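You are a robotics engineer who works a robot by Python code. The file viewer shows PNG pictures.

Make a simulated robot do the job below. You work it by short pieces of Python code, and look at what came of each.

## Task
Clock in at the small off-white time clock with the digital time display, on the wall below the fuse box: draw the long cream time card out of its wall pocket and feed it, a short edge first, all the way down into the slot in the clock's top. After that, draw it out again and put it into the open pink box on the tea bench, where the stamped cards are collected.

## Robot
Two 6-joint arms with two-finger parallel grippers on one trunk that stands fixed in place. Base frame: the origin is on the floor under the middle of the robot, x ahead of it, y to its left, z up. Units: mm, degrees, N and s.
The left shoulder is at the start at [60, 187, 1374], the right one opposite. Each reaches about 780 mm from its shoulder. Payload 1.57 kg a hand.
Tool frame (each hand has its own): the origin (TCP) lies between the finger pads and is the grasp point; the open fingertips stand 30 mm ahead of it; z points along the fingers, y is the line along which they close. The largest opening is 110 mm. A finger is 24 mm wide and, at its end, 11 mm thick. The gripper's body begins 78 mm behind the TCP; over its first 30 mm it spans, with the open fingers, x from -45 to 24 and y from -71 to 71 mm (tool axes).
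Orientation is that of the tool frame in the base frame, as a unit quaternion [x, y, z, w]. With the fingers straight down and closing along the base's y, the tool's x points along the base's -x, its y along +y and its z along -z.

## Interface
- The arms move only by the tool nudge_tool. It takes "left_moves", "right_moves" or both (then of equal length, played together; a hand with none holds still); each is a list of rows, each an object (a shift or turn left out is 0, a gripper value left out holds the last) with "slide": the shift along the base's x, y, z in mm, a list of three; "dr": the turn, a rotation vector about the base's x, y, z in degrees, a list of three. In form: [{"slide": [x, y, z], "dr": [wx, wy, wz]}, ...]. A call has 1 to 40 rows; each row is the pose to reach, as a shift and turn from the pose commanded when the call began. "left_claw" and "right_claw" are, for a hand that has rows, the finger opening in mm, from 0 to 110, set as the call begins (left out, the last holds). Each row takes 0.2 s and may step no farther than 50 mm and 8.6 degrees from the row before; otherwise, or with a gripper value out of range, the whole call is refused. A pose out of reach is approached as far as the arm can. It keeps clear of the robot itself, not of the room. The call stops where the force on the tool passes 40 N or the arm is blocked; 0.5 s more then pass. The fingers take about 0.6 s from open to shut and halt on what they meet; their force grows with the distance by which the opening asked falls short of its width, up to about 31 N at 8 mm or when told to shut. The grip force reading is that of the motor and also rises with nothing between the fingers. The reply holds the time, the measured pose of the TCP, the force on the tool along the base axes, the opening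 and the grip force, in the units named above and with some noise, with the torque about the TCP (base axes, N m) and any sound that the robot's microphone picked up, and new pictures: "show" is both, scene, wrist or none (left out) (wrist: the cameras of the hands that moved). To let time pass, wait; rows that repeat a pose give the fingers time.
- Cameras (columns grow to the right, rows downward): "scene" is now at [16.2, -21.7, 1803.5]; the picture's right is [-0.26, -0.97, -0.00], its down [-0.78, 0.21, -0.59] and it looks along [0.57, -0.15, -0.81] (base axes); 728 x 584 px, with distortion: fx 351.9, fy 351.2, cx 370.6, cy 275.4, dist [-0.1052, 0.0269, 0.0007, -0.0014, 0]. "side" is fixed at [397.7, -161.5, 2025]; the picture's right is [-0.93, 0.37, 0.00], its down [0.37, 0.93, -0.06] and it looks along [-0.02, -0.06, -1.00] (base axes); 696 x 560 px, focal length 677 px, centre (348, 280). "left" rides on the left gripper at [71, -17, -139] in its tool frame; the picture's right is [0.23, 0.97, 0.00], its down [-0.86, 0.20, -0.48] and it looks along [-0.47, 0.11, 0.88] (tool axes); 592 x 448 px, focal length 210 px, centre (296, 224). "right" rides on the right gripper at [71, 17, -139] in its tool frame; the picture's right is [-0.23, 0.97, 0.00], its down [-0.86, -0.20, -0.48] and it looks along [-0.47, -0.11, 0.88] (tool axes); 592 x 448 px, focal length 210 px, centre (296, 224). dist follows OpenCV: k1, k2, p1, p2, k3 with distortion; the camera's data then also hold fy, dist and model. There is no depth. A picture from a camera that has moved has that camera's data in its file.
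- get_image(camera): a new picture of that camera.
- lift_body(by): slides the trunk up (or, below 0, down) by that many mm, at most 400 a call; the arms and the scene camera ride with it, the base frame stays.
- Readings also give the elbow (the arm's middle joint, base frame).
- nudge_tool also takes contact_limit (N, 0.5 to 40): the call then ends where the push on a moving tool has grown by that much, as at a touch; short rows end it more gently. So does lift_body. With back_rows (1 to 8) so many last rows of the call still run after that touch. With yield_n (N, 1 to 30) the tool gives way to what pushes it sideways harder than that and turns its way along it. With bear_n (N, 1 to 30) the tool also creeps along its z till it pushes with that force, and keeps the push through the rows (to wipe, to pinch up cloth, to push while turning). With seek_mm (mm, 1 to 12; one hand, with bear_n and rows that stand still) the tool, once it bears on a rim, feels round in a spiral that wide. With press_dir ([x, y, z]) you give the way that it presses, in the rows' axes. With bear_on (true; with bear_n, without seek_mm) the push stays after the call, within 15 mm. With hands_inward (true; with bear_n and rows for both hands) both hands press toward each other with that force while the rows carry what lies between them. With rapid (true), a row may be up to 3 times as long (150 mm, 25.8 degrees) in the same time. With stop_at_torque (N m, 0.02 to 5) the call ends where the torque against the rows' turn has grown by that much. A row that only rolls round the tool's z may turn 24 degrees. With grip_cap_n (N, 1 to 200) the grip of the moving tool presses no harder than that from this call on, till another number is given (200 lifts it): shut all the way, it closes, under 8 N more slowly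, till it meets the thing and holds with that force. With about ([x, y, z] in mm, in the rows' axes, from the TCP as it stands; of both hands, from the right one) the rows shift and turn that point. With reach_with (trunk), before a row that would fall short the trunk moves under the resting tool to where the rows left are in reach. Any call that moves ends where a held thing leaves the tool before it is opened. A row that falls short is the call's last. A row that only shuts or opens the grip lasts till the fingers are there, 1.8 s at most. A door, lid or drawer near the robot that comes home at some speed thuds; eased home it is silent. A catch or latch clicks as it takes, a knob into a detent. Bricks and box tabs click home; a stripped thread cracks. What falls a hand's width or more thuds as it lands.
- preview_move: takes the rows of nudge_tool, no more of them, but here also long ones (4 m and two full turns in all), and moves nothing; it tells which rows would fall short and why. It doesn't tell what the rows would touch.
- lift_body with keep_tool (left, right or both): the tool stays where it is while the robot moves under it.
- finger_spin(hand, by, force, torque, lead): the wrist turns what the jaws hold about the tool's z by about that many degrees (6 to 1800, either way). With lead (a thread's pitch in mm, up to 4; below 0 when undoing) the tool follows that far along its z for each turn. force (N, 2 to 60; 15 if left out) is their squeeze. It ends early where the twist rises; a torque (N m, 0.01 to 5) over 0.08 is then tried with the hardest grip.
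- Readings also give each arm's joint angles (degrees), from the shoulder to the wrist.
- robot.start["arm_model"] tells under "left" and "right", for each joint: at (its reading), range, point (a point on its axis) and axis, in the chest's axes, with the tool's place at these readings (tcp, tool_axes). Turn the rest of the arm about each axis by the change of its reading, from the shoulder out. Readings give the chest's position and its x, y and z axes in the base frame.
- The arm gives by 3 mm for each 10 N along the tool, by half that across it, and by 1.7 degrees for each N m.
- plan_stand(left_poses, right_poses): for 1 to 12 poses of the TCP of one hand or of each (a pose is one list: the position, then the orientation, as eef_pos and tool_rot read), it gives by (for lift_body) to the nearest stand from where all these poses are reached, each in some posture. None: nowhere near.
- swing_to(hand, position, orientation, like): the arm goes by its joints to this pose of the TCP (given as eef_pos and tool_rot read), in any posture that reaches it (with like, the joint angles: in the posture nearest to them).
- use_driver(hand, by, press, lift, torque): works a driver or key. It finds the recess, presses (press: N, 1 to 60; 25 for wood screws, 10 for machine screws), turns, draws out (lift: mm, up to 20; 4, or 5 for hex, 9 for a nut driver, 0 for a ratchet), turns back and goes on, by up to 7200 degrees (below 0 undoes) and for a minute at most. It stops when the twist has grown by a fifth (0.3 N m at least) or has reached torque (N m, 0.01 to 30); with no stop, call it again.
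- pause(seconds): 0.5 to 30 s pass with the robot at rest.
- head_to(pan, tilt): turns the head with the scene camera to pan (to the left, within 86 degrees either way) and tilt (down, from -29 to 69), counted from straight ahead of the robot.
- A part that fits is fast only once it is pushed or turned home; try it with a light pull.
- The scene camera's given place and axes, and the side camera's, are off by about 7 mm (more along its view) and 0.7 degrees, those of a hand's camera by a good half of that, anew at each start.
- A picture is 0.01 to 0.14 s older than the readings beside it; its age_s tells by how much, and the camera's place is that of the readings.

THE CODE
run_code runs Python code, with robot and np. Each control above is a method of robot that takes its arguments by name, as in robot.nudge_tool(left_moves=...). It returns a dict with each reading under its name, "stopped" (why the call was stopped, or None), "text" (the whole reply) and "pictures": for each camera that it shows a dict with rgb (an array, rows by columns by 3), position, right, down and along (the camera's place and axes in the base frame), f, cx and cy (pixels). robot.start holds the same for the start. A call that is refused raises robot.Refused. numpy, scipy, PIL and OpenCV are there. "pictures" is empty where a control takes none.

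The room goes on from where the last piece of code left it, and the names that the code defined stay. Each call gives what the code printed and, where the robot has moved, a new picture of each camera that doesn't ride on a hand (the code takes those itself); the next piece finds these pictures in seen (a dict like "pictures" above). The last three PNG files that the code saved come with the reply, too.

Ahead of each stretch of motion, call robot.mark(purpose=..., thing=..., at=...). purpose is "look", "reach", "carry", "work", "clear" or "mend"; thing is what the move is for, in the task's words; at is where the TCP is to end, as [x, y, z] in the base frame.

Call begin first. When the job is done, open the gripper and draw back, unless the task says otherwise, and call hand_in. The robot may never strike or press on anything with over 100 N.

Request:
begin()

```text
The code runs in /workdir/runs/start0.
time_s: 0.0
left_eef_pos: [281.6, -7.4, 1426.5]
left_tool_rot: [-0.001, 1.0, -0.001, 0.0]
left_contact_force: [-0.5, -0.5, 1.1]
left_wrist_torque: [0.02, -0.01, 0.0]
left_grip_width: 110.0
left_grasp_force: 0.1
left_joint angles: [-41.2, 1.4, 0.0, 93.8, 0.0, 84.8, 41.2]
left_elbow: [86.2, 159.3, 1658.9]
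right_eef_pos: [347.5, -315.7, 1343.1]
right_tool_rot: [0.0, 1.0, 0.001, 0.0]
right_contact_force: [0.4, 0.7, -0.7]
right_wrist_torque: [0.02, -0.01, 0.02]
right_grip_width: 110.0
right_grasp_force: 0.1
right_joint angles: [23.9, 7.3, 0.0, 105.4, 0.0, 67.3, -23.9]
right_elbow: [123.0, -214.4, 1655.4]
trunk travel left (down, up): [-902.0, 88.0]
chest position: [0.1, -0.5, 1374.2]
chest axes: [[1.0, 0.0, -0.0004], [0.0, 1.0, 0.0007], [0.0004, -0.0007, 1.0]]
head pan, tilt: [-15.1, 53.8]
at 0 s; pictures: scene, side
```

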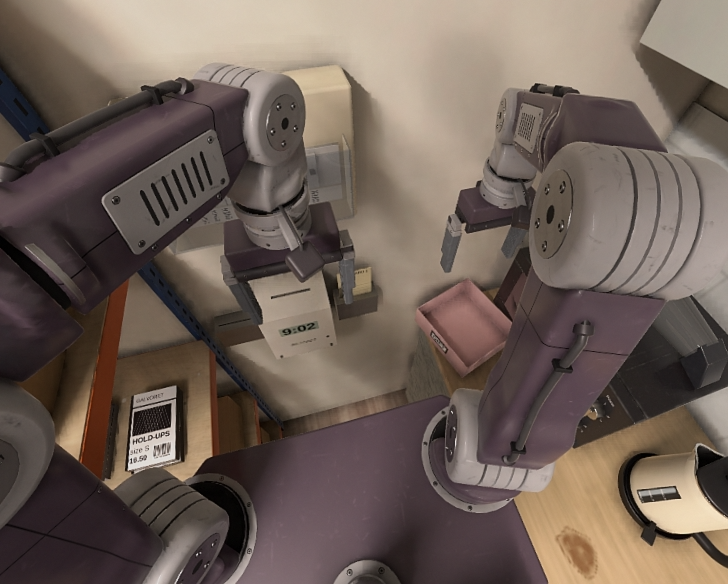

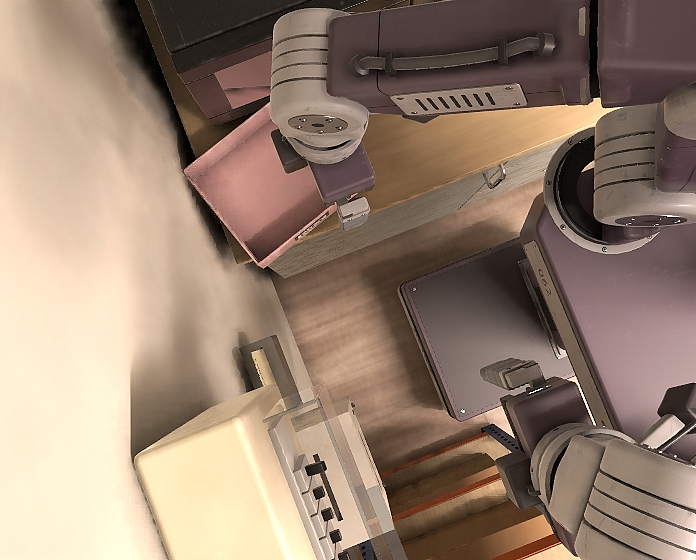

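```python
from PIL import Image
import cv2, json
print(robot.start.keys())
print(robot.start['arm_model'])
P={}
for c in ['scene','side','left','right']:
    r=robot.get_image(camera=c)
    p=r['pictures'][c]; P[c]=p
    print(c,{k:v for k,v in p.items() if k!='rgb'})
    
def save(p,name,box=None,s=1):
    im=Image.fromarray(p['rgb'] if isinstance(p,dict) else p)
    if box: im=im.crop(box)
    im=im.resize((int(im.width*s),int(im.height*s)),Image.BICUBIC)
    im.save(name)
save(P['scene'],'a.png',(200,200,420,400),5)
save(P['left'],'b.png',None,2)
save(P['right'],'c.png',None,2)
```

```text
dict_keys(['stopped', 'text', 'time_s', 'left_eef_pos', 'left_tool_rot', 'left_contact_force', 'left_wrist_torque', 'left_grip_width', 'left_grasp_force', 'left_joint angles', 'left_elbow', 'right_eef_pos', 'right_tool_rot', 'right_contact_force', 'right_wrist_torque', 'right_grip_width', 'right_grasp_force', 'right_joint angles', 'right_elbow', 'trunk travel left (down, up)', 'chest position', 'chest axes', 'head pan, tilt', 'pictures', 'arm_model'])
{'left': {'at': [-41.18, 1.38, 0.0, 93.81, 0.0, 84.81, 41.18], 'range': [[-129.0, 129.0], [-18.0, 155.0], [0.0, 0.0], [2.0, 147.0], [-164.0, 164.0], [-55.0, 115.0], [-172.0, 172.0]], 'point': [[59.5, 188.3, -99.8], [59.4, 188.4, 0.2], [61.0, 187.1, 85.9], [89.6, 162.1, 285.0], [152.2, 107.4, 311.1], [280.3, -4.7, 295.8], [280.3, -4.7, 225.8]], 'axis': [[-0.0004, 0.0007, 1.0], [0.6584, 0.7526, -0.0003], [0.0, 0.0, 0.0], [0.6584, 0.7526, -0.0003], [-0.7496, 0.6558, 0.0897], [0.6584, 0.7526, -0.0002], [-0.0005, 0.0007, 1.0]], 'slides': [False, False, False, False, False, False, False], 'tcp': [280.4, -4.9, 52.8], 'tool_axes': [[-1.0, 0.0001, -0.0005], [0.0001, 1.0, -0.0007], [0.0005, -0.0007, -1.0]]}, 'right': {'at': [23.86, 7.26, 0.0, 105.41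, -0.01, 67.34, -23.86], 'range': [[-129.0, 129.0], [-18.0, 155.0], [0.0, 0.0], [2.0, 147.0], [-164.0, 164.0], [-55.0, 115.0], [-172.0, 172.0]], 'point': [[59.5, -186.4, -99.5], [59.4, -186.4, 0.5], [69.3, -190.7, 85.5], [122.6, -214.1, 279.7], [202.3, -249.4, 279.6], [346.5, -313.2, 213.8], [346.5, -313.2, 143.8]], 'axis': [[0.0004, -0.0007, -1.0], [0.4045, 0.9145, -0.0005], [0.0, 0.0, 0.0], [0.4045, 0.9145, -0.0005], [0.8441, -0.3735, -0.3848], [0.4044, 0.9146, -0.0006], [0.0002, -0.0008, -1.0]], 'slides': [False, False, False, False, False, False, False], 'tcp': [346.6, -313.4, -29.2], 'tool_axes': [[-1.0, -0.0001, -0.0002], [-0.0001, 1.0, -0.0008], [0.0002, -0.0008, -1.0]]}}
scene {'position': array([  16.2,  -21.7, 1803.5]), 'right': array([-2.608e-01, -9.654e-01, -6.000e-04]), 'down': array([-0.7791,  0.2108, -0.5904]), 'along': array([ 0.5701, -0.1535, -0.8071]), 'f': 351.9, 'cx': 370.6, 'cy': 275.4, 'fy': 351.2, 'dist': array([-0.1052,  0.0269,  0.0007, -0.0014,  0.    ]), 'model': 'radial', 'age_s': 0.039}
side {'position': array([ 397.7, -161.5, 2025. ]), 'right': array([-0.9296,  0.3687,  0.    ]), 'down': array([ 0.368 ,  0.9278, -0.0608]), 'along': array([-0.0224, -0.0565, -0.9982]), 'f': 677.3, 'cx': 348.0, 'cy': 280.0, 'age_s': 0.025}
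left {'position': array([ 210.1,  -23.7, 1563.1]), 'right': array([-0.2273,  0.9738,  0.001 ]), 'down': array([0.8563, 0.1994, 0.4764]), 'along': array([ 0.4637,  0.1092, -0.8793]), 'f': 209.7, 'cx': 296.0, 'cy': 224.0, 'age_s': 0.047}
right {'position': array([ 275.9, -298.1, 1482.6]), 'right': array([ 2.261e-01,  9.741e-01, -6.000e-04]), 'down': array([ 0.8552, -0.1983,  0.4789]), 'along': array([ 0.4663, -0.1089, -0.8779]), 'f': 209.7, 'cx': 296.0, 'cy': 224.0, 'age_s': 0.036}
at 0 s; pictures: a.png, b.png, c.png
```

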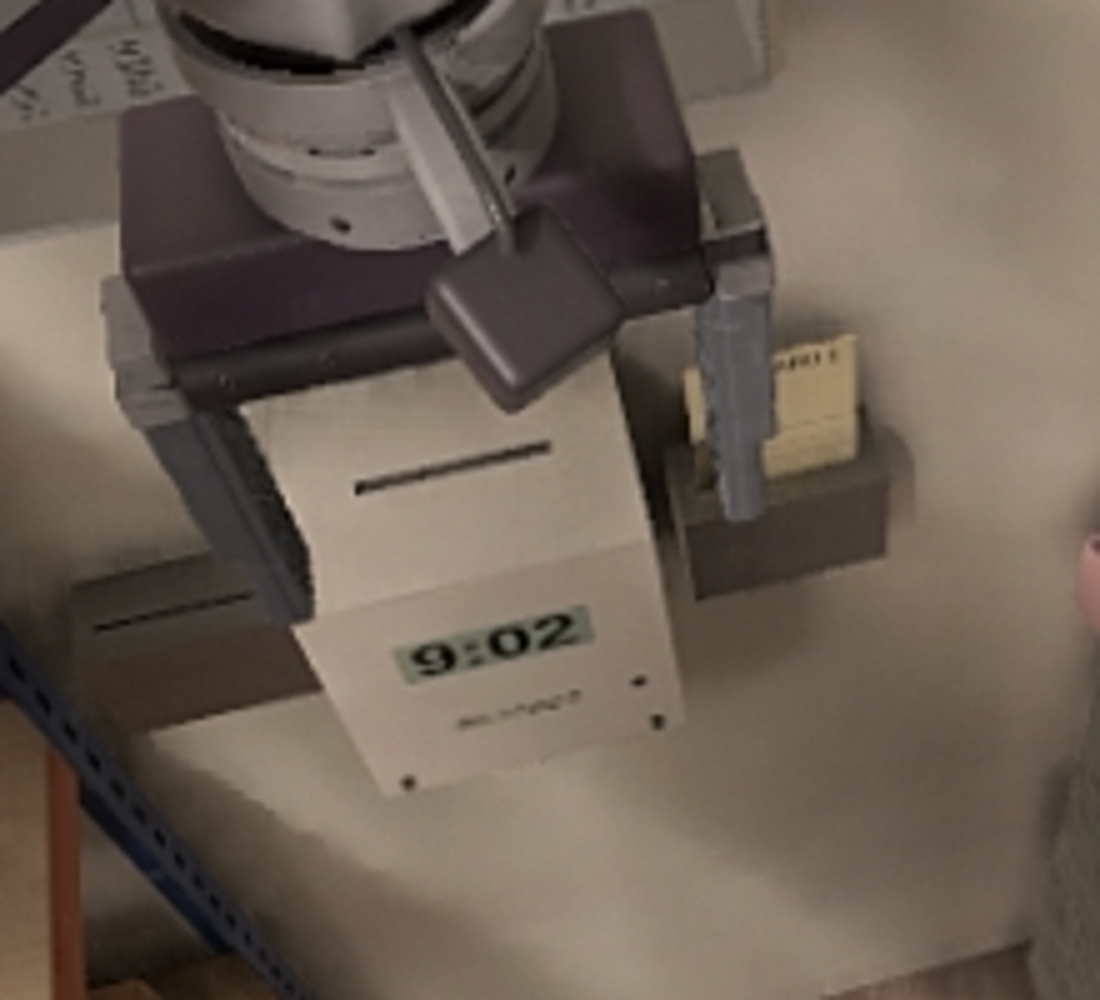

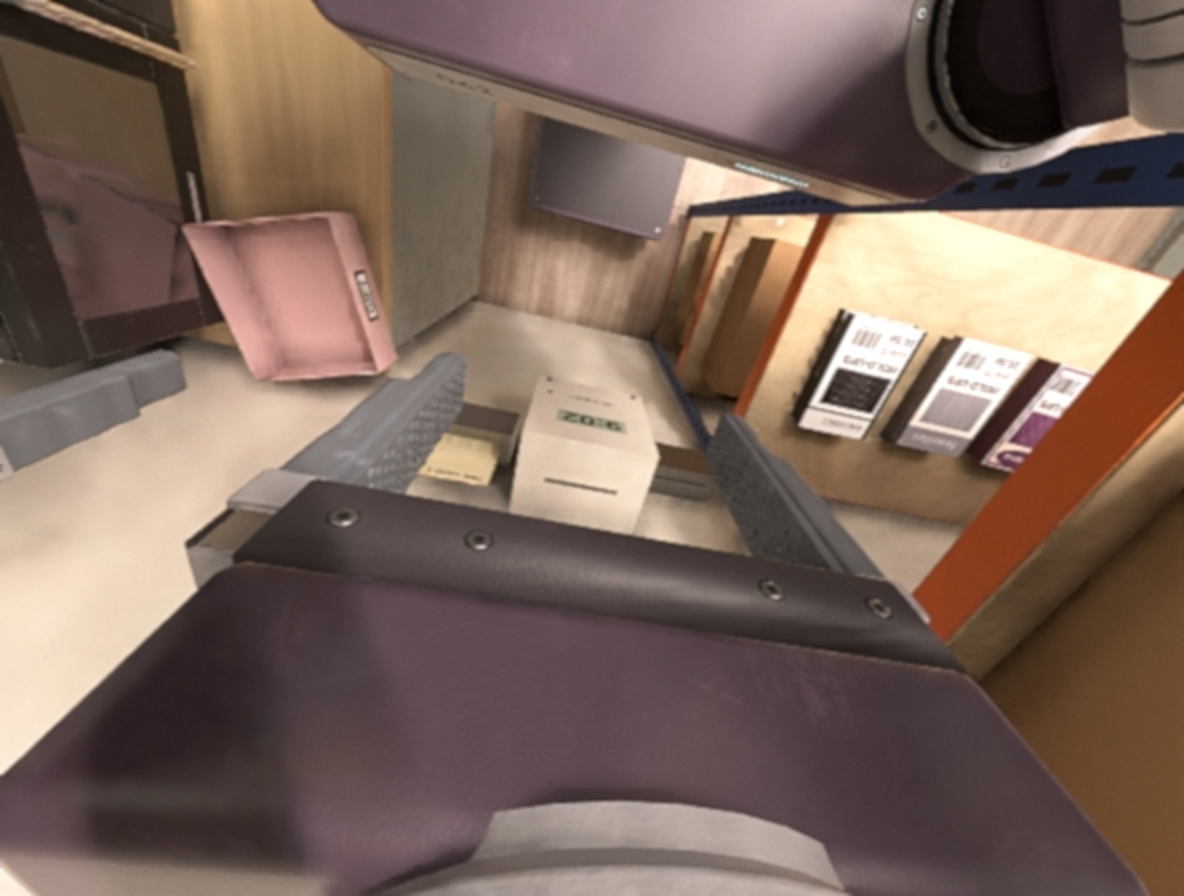

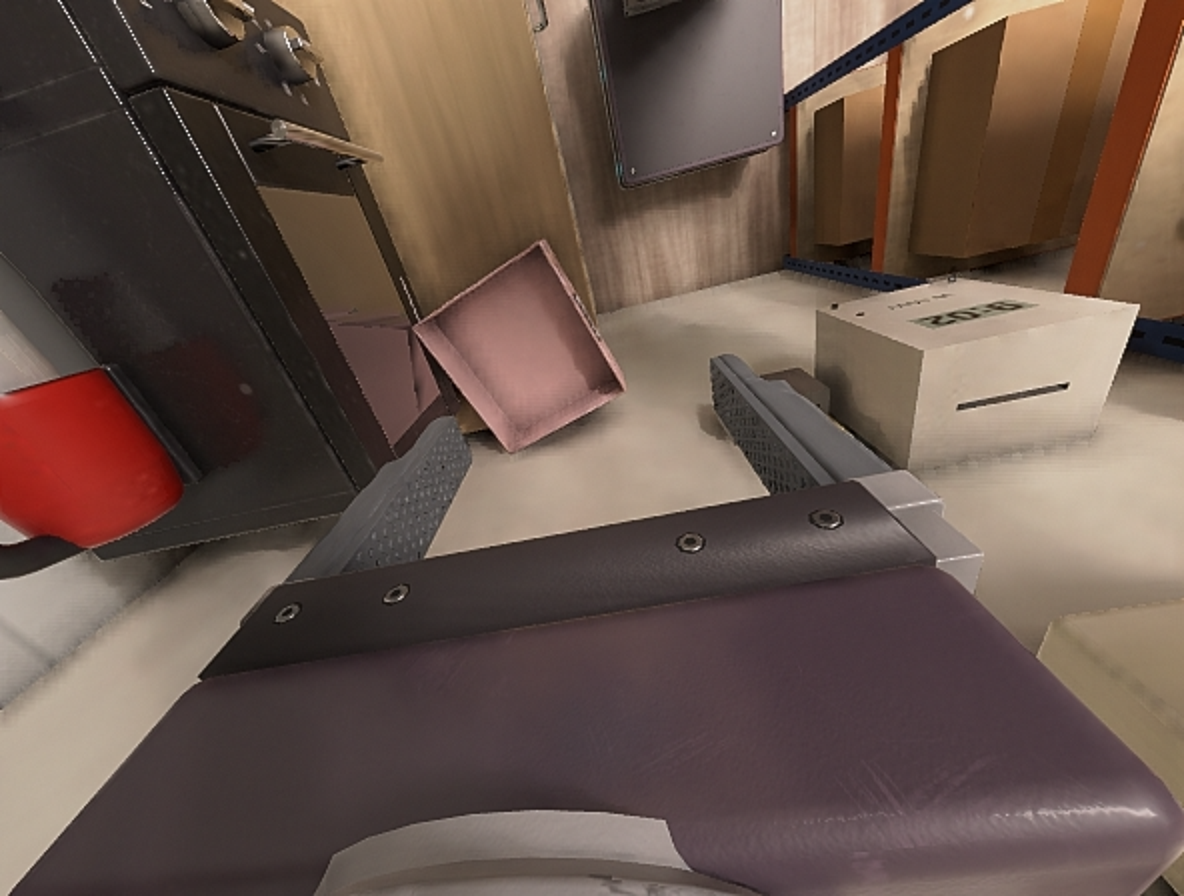

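```python
def ray(p,uv):
    u,v=uv
    if 'dist' in p:
        K=np.array([[p['f'],0,p['cx']],[0,p['fy'],p['cy']],[0,0,1.]])
        xy=cv2.undistortPointsIter(np.array([[[u,v]]],float),K,np.array(p['dist'],float),None,None,(3,100,1e-10))[0,0]
    else:
        xy=np.array([(u-p['cx'])/p['f'],(v-p['cy'])/p['f']])
    d=np.array(p['right'])*xy[0]+np.array(p['down'])*xy[1]+np.array(p['along'])
    return np.array(p['position'],float),d/np.linalg.norm(d)
def proj(p,X):
    X=np.atleast_2d(np.array(X,float))-p['position']
    c=np.stack([X@p['right'],X@p['down'],X@p['along']],1)
    if 'dist' in p:
        K=np.array([[p['f'],0,p['cx']],[0,p['fy'],p['cy']],[0,0,1.]])
        return cv2.projectPoints(c,np.zeros(3),np.zeros(3),K,np.array(p['dist'],float))[0][:,0]
    return np.stack([p['cx']+p['f']*c[:,0]/c[:,2],p['cy']+p['f']*c[:,1]/c[:,2]],1)
def tri(*obs):
    A=np.zeros((3,3));b=np.zeros(3);R=[]
    for p,uv in obs:
        o,d=ray(p,uv);M=np.eye(3)-np.outer(d,d);A+=M;b+=M@o;R.append((o,M))
    X=np.linalg.solve(A,b)
    return X.round(1),[round(float(np.linalg.norm(M@(X-o))),1) for o,M in R]
def onplane(p,uv,n,c):
    o,d=ray(p,uv);n=np.array(n,float);return o+d*(c-o@n)/(d@n)
from PIL import ImageDraw
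def zoom(p,name,box,s,pts=None,step=10):
    im=Image.fromarray(p['rgb']).crop(box)
    im=im.resize((int(im.width*s),int(im.height*s)),Image.BICUBIC)
    d=ImageDraw.Draw(im)
    for u in range((box[0]//step+1)*step,box[2],step):
        x=(u-box[0]+.5)*s; d.line([(x,0),(x,7)],fill=(0,255,0)); d.text((x-8,8),str(u),fill=(0,255,0))
    for v in range((box[1]//step+1)*step,box[3],step):
        y=(v-box[1]+.5)*s; d.line([(0,y),(7,y)],fill=(0,255,0)); d.text((9,y-5),str(v),fill=(0,255,0))
    if pts is not None:
        for u,v in pts:
            x=(u-box[0]+.5)*s;y=(v-box[1]+.5)*s
            d.ellipse([x-2,y-2,x+2,y+2],fill=(255,0,0))
    im.save(name)
zoom(P['left'],'a.png',(195,175,365,280),7)
zoom(P['right'],'b.png',(370,120,590,250),6)
zoom(P['side'],'c.png',(120,310,420,560),4,step=20)
```

```text
at 0 s; pictures: a.png, b.png, c.png
```

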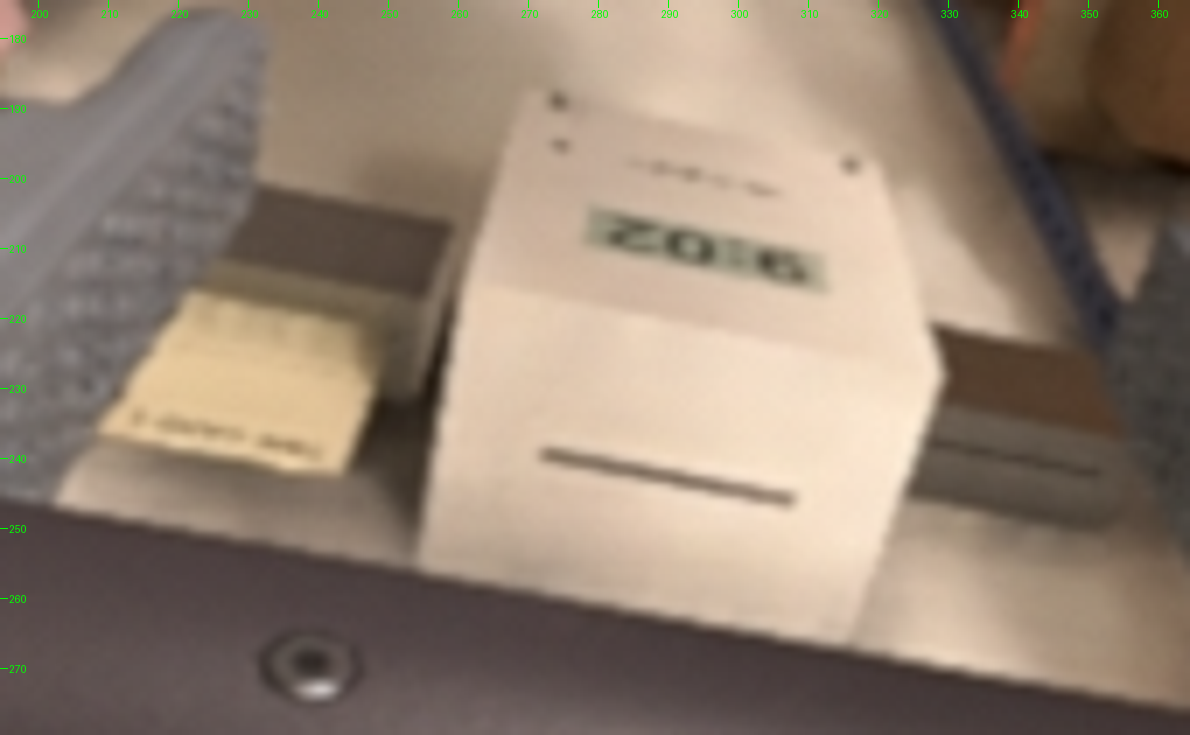

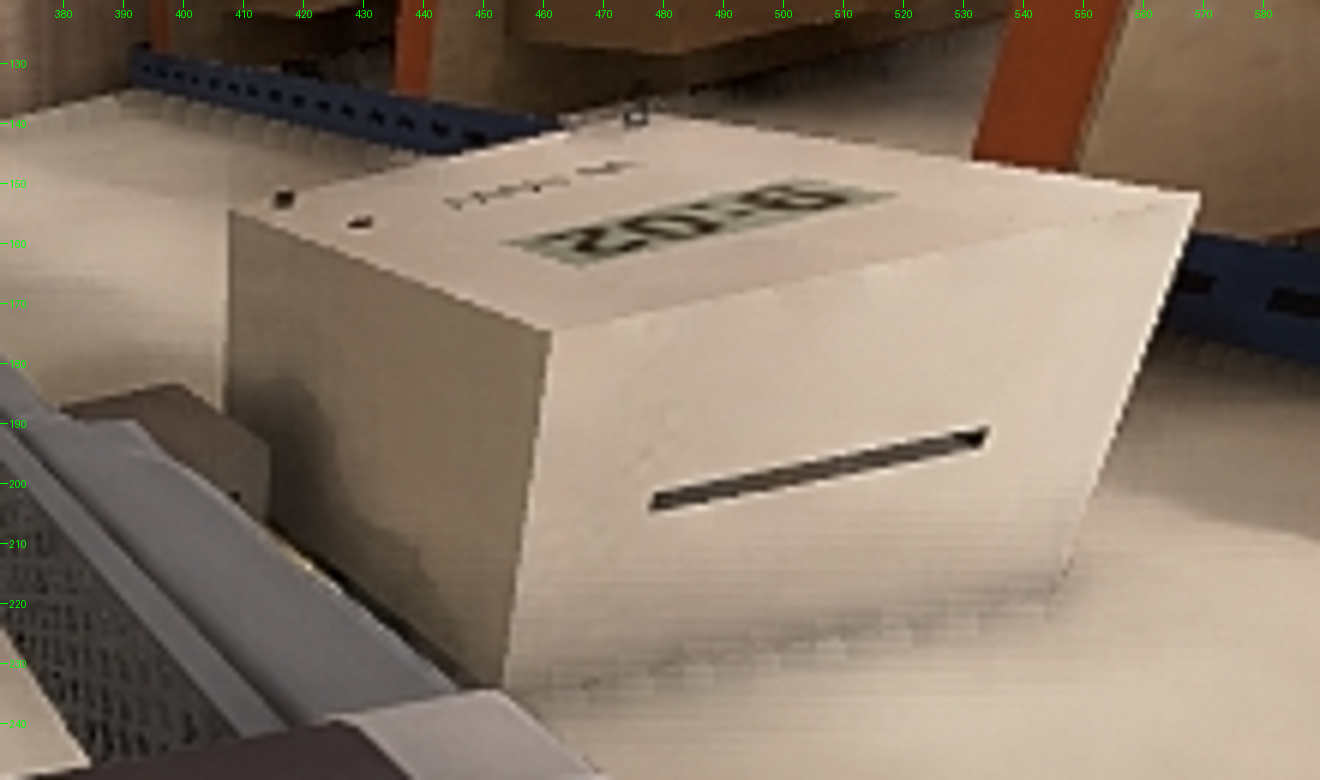

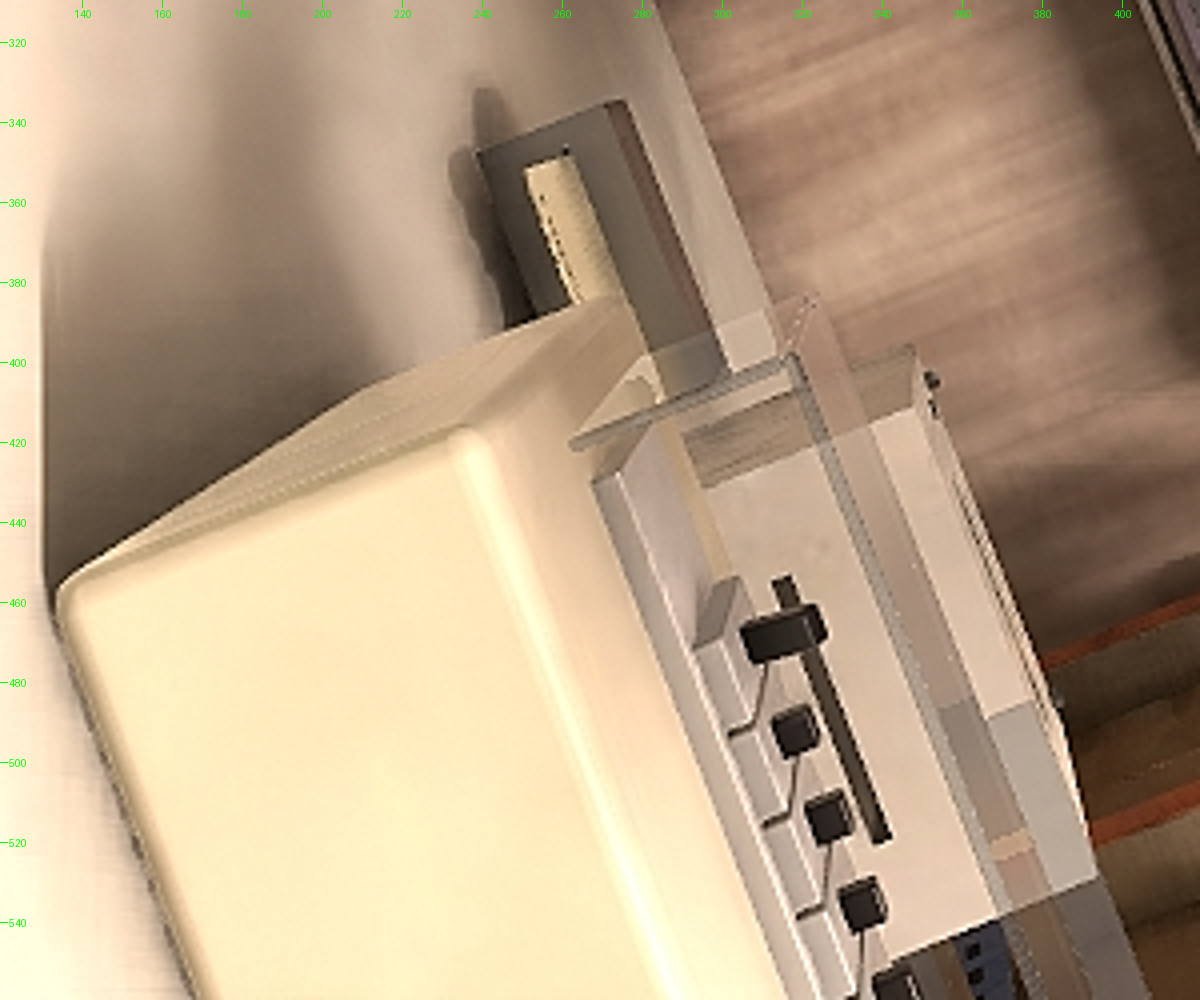

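```python
S,D,L,R=P['scene'],P['side'],P['left'],P['right']
def z2(box,s): return lambda x,y:(box[0]+x/s-.5,box[1]+y/s-.5)
sS=z2((200,200),5);sL=z2((195,175),7);sR=z2((370,120),6);sD=z2((120,310),4)
print('slotR',tri((S,sS(551,446)),(L,sL(541,453)),(R,sR(651,502)),(D,sD(782,578))))
print('slotL',tri((S,sS(355,489)),(L,sL(795,500)),(R,sR(988,436)),(D,sD(883,841))))
print('topFR',tri((S,sS(651,540)),(L,sL(463,283)),(R,sR(552,333)),(D,sD(916,406))))
print('topFL',tri((L,sL(944,374)),(R,sR(1200,193))))
print('botFR',tri((S,sS(686,725)),(L,sL(527,90)),(R,sR(230,209))))
print('botFL',tri((S,sS(388,797)),(L,sL(873,160)),(R,sR(660,113))))
print('screwR',tri((S,sS(657,722)),(L,sL(558,100)),(R,sR(284,199)),(D,sD(932,380))))
print('screwL',tri((S,sS(408,782)),(L,sL(851,164)),(R,sR(636,117))))
print('cardTR',tri((S,sS(857,334)),(L,sL(98,433)),(D,sD(525,168))))
print('cardTL',tri((S,sS(685,372)),(L,sL(345,474))))
print('cardBR',tri((S,sS(857,458)),(L,sL(187,293)),(D,sD(568,155))))
print('pocket front bot R',tri((S,sS(886,553)),(D,sD(626,100))))
print('pocket front top R',tri((S,sS(890,474)),(D,sD(606,102))))
print('pocket front bot L',tri((S,sS(697,600)),(L,sL(453,222)),(R,sR(178,383))))
print('pocket front top L',tri((S,sS(686,526)),(L,sL(424,298)),(R,sR(270,447))))
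zoom(S,'a.png',(150,40,400,280),5)
zoom(S,'b.png',(400,230,560,400),6)
zoom(D,'c.png',(160,60,400,300),5)
```

```text
slotR (array([ 498.2,  -11.4, 1125. ]), [8.0, 6.7, 4.2, 6.0])
slotL (array([ 497.8,   80.6, 1125.1]), [7.8, 6.0, 5.2, 7.3])
topFR (array([ 436.7,  -47.4, 1124.9]), [9.0, 7.3, 3.7, 5.7])
topFL (array([ 428.5,  107.5, 1137.6]), [1.4, 1.4])
botFR (array([433.8, -46.8, 934.2]), [7.9, 7.9, 2.1])
botFL (array([429.4, 112.5, 943.3]), [8.3, 9.7, 4.8])
screwR (array([435.1, -32.5, 941.8]), [8.2, 8.1, 4.0, 6.0])
screwL (array([430.3, 100.9, 949.2]), [7.3, 8.2, 1.7])
cardTR (array([ 533.7, -169.6, 1110.2]), [7.9, 5.6, 2.4])
cardTL (array([ 413.1,  -62.7, 1273.6]), [2.2, 2.2])
cardBR (array([ 532.8, -170.3, 1000.1]), [8.8, 7.3, 1.9])
pocket front bot R (array([ 516.7, -180. ,  913.9]), [5.0, 5.0])
pocket front top R (array([ 514.7, -180.4, 1001.4]), [4.9, 4.9])
pocket front bot L (array([504. , -69.1, 938.5]), [8.3, 8.0, 2.4])
pocket front top L (array([ 502.8,  -69. , 1020.4]), [8.2, 8.0, 3.1])
at 0 s; pictures: a.png, b.png, c.png
```

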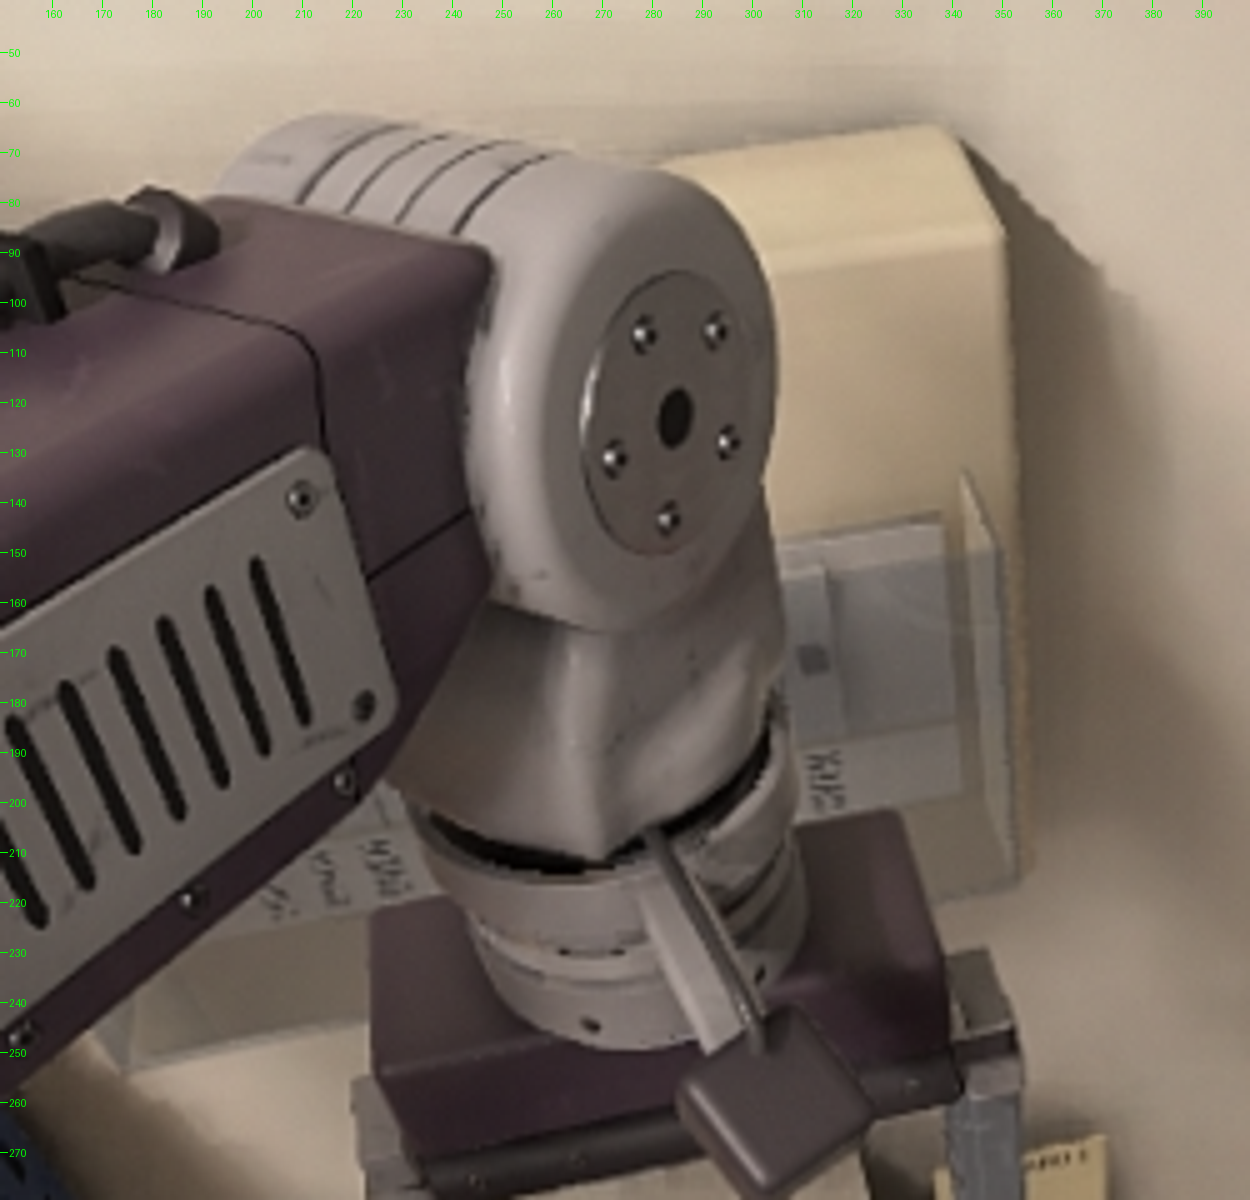

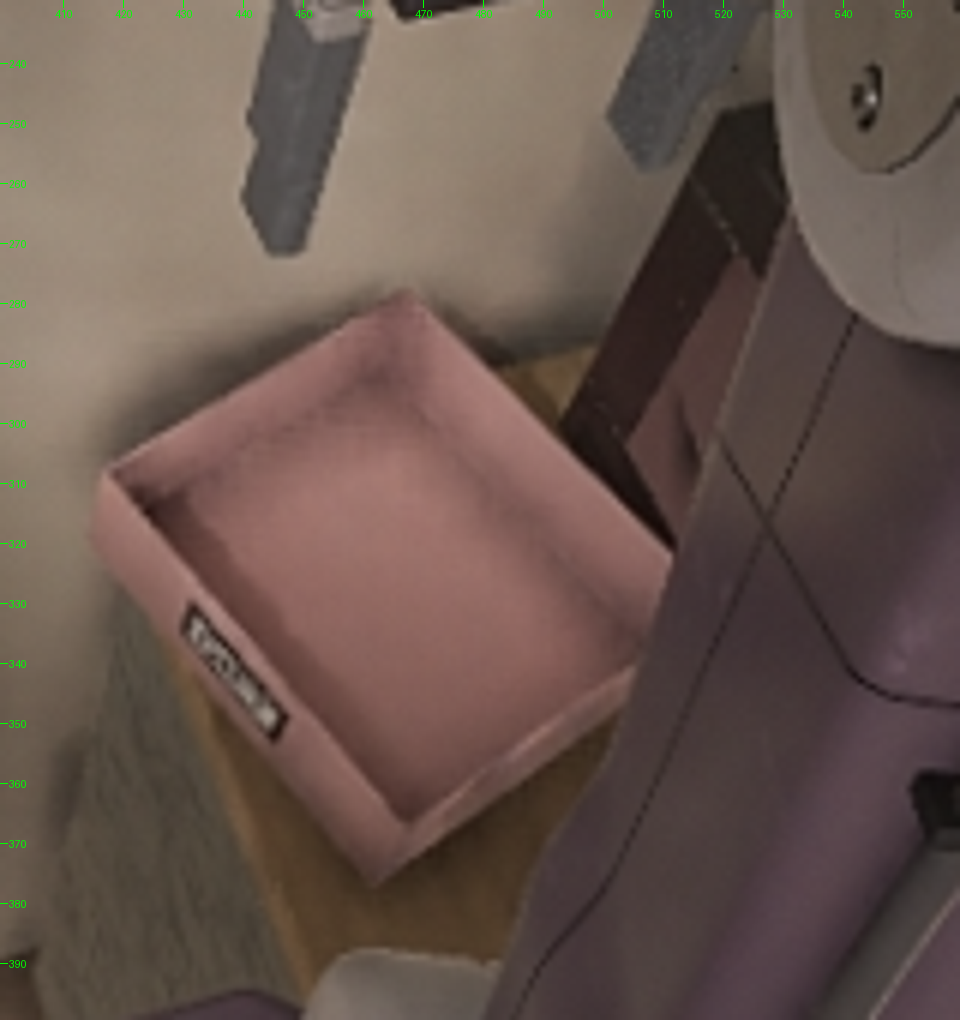

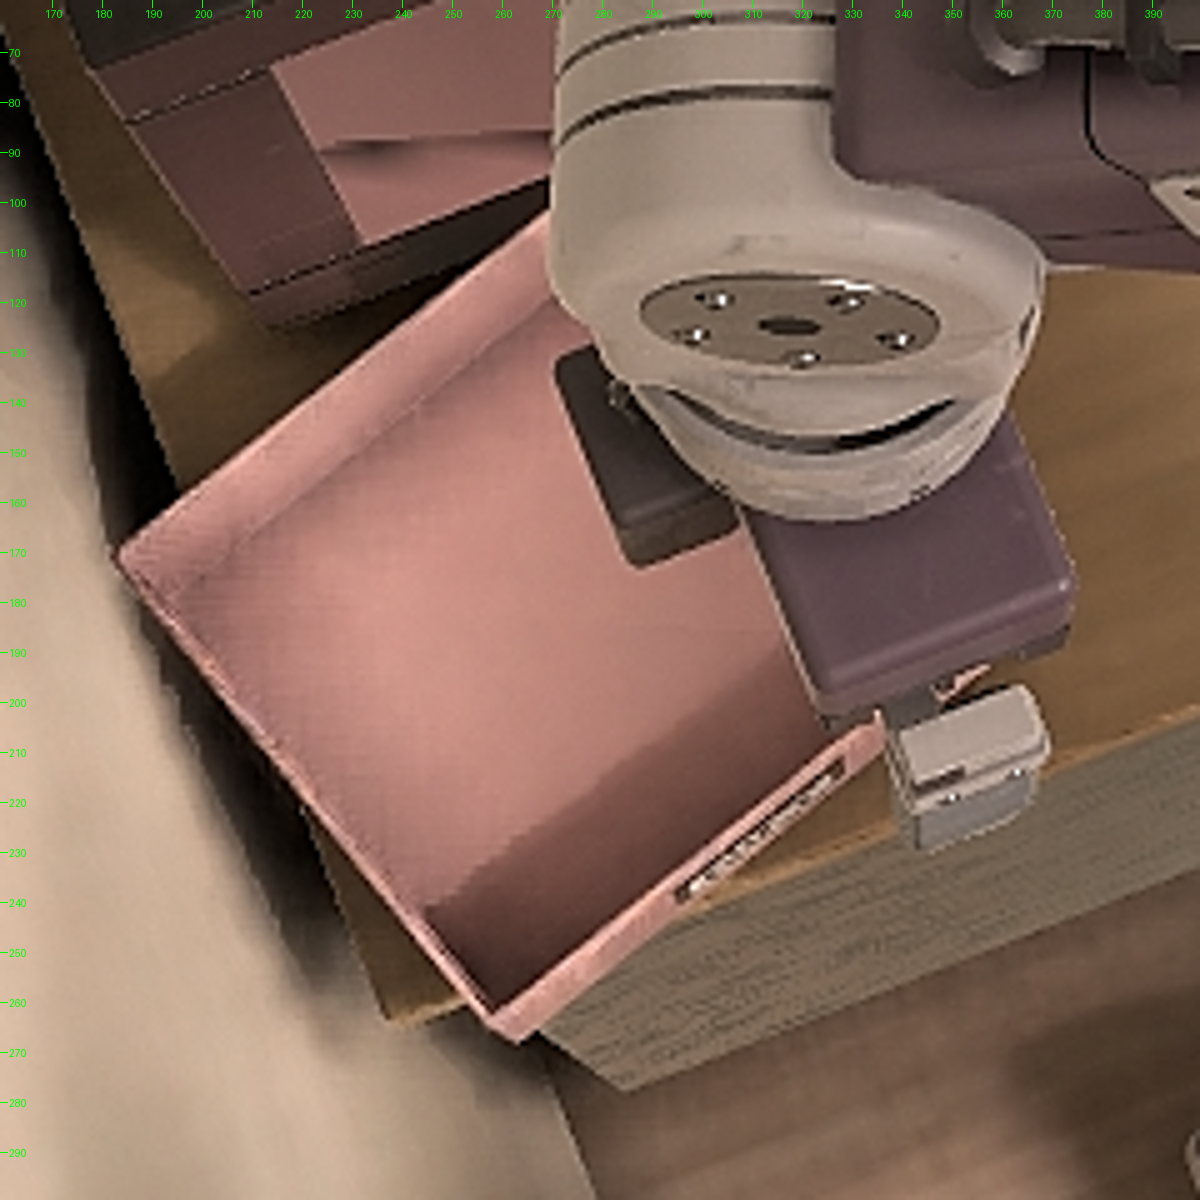

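```python
zoom(L,'a.png',(80,90,250,260),7)
zoom(R,'b.png',(190,105,400,260),6)
zoom(L,'c.png',(240,40,470,300),5)
```

```text
at 0 s; pictures: a.png, b.png, c.png
```

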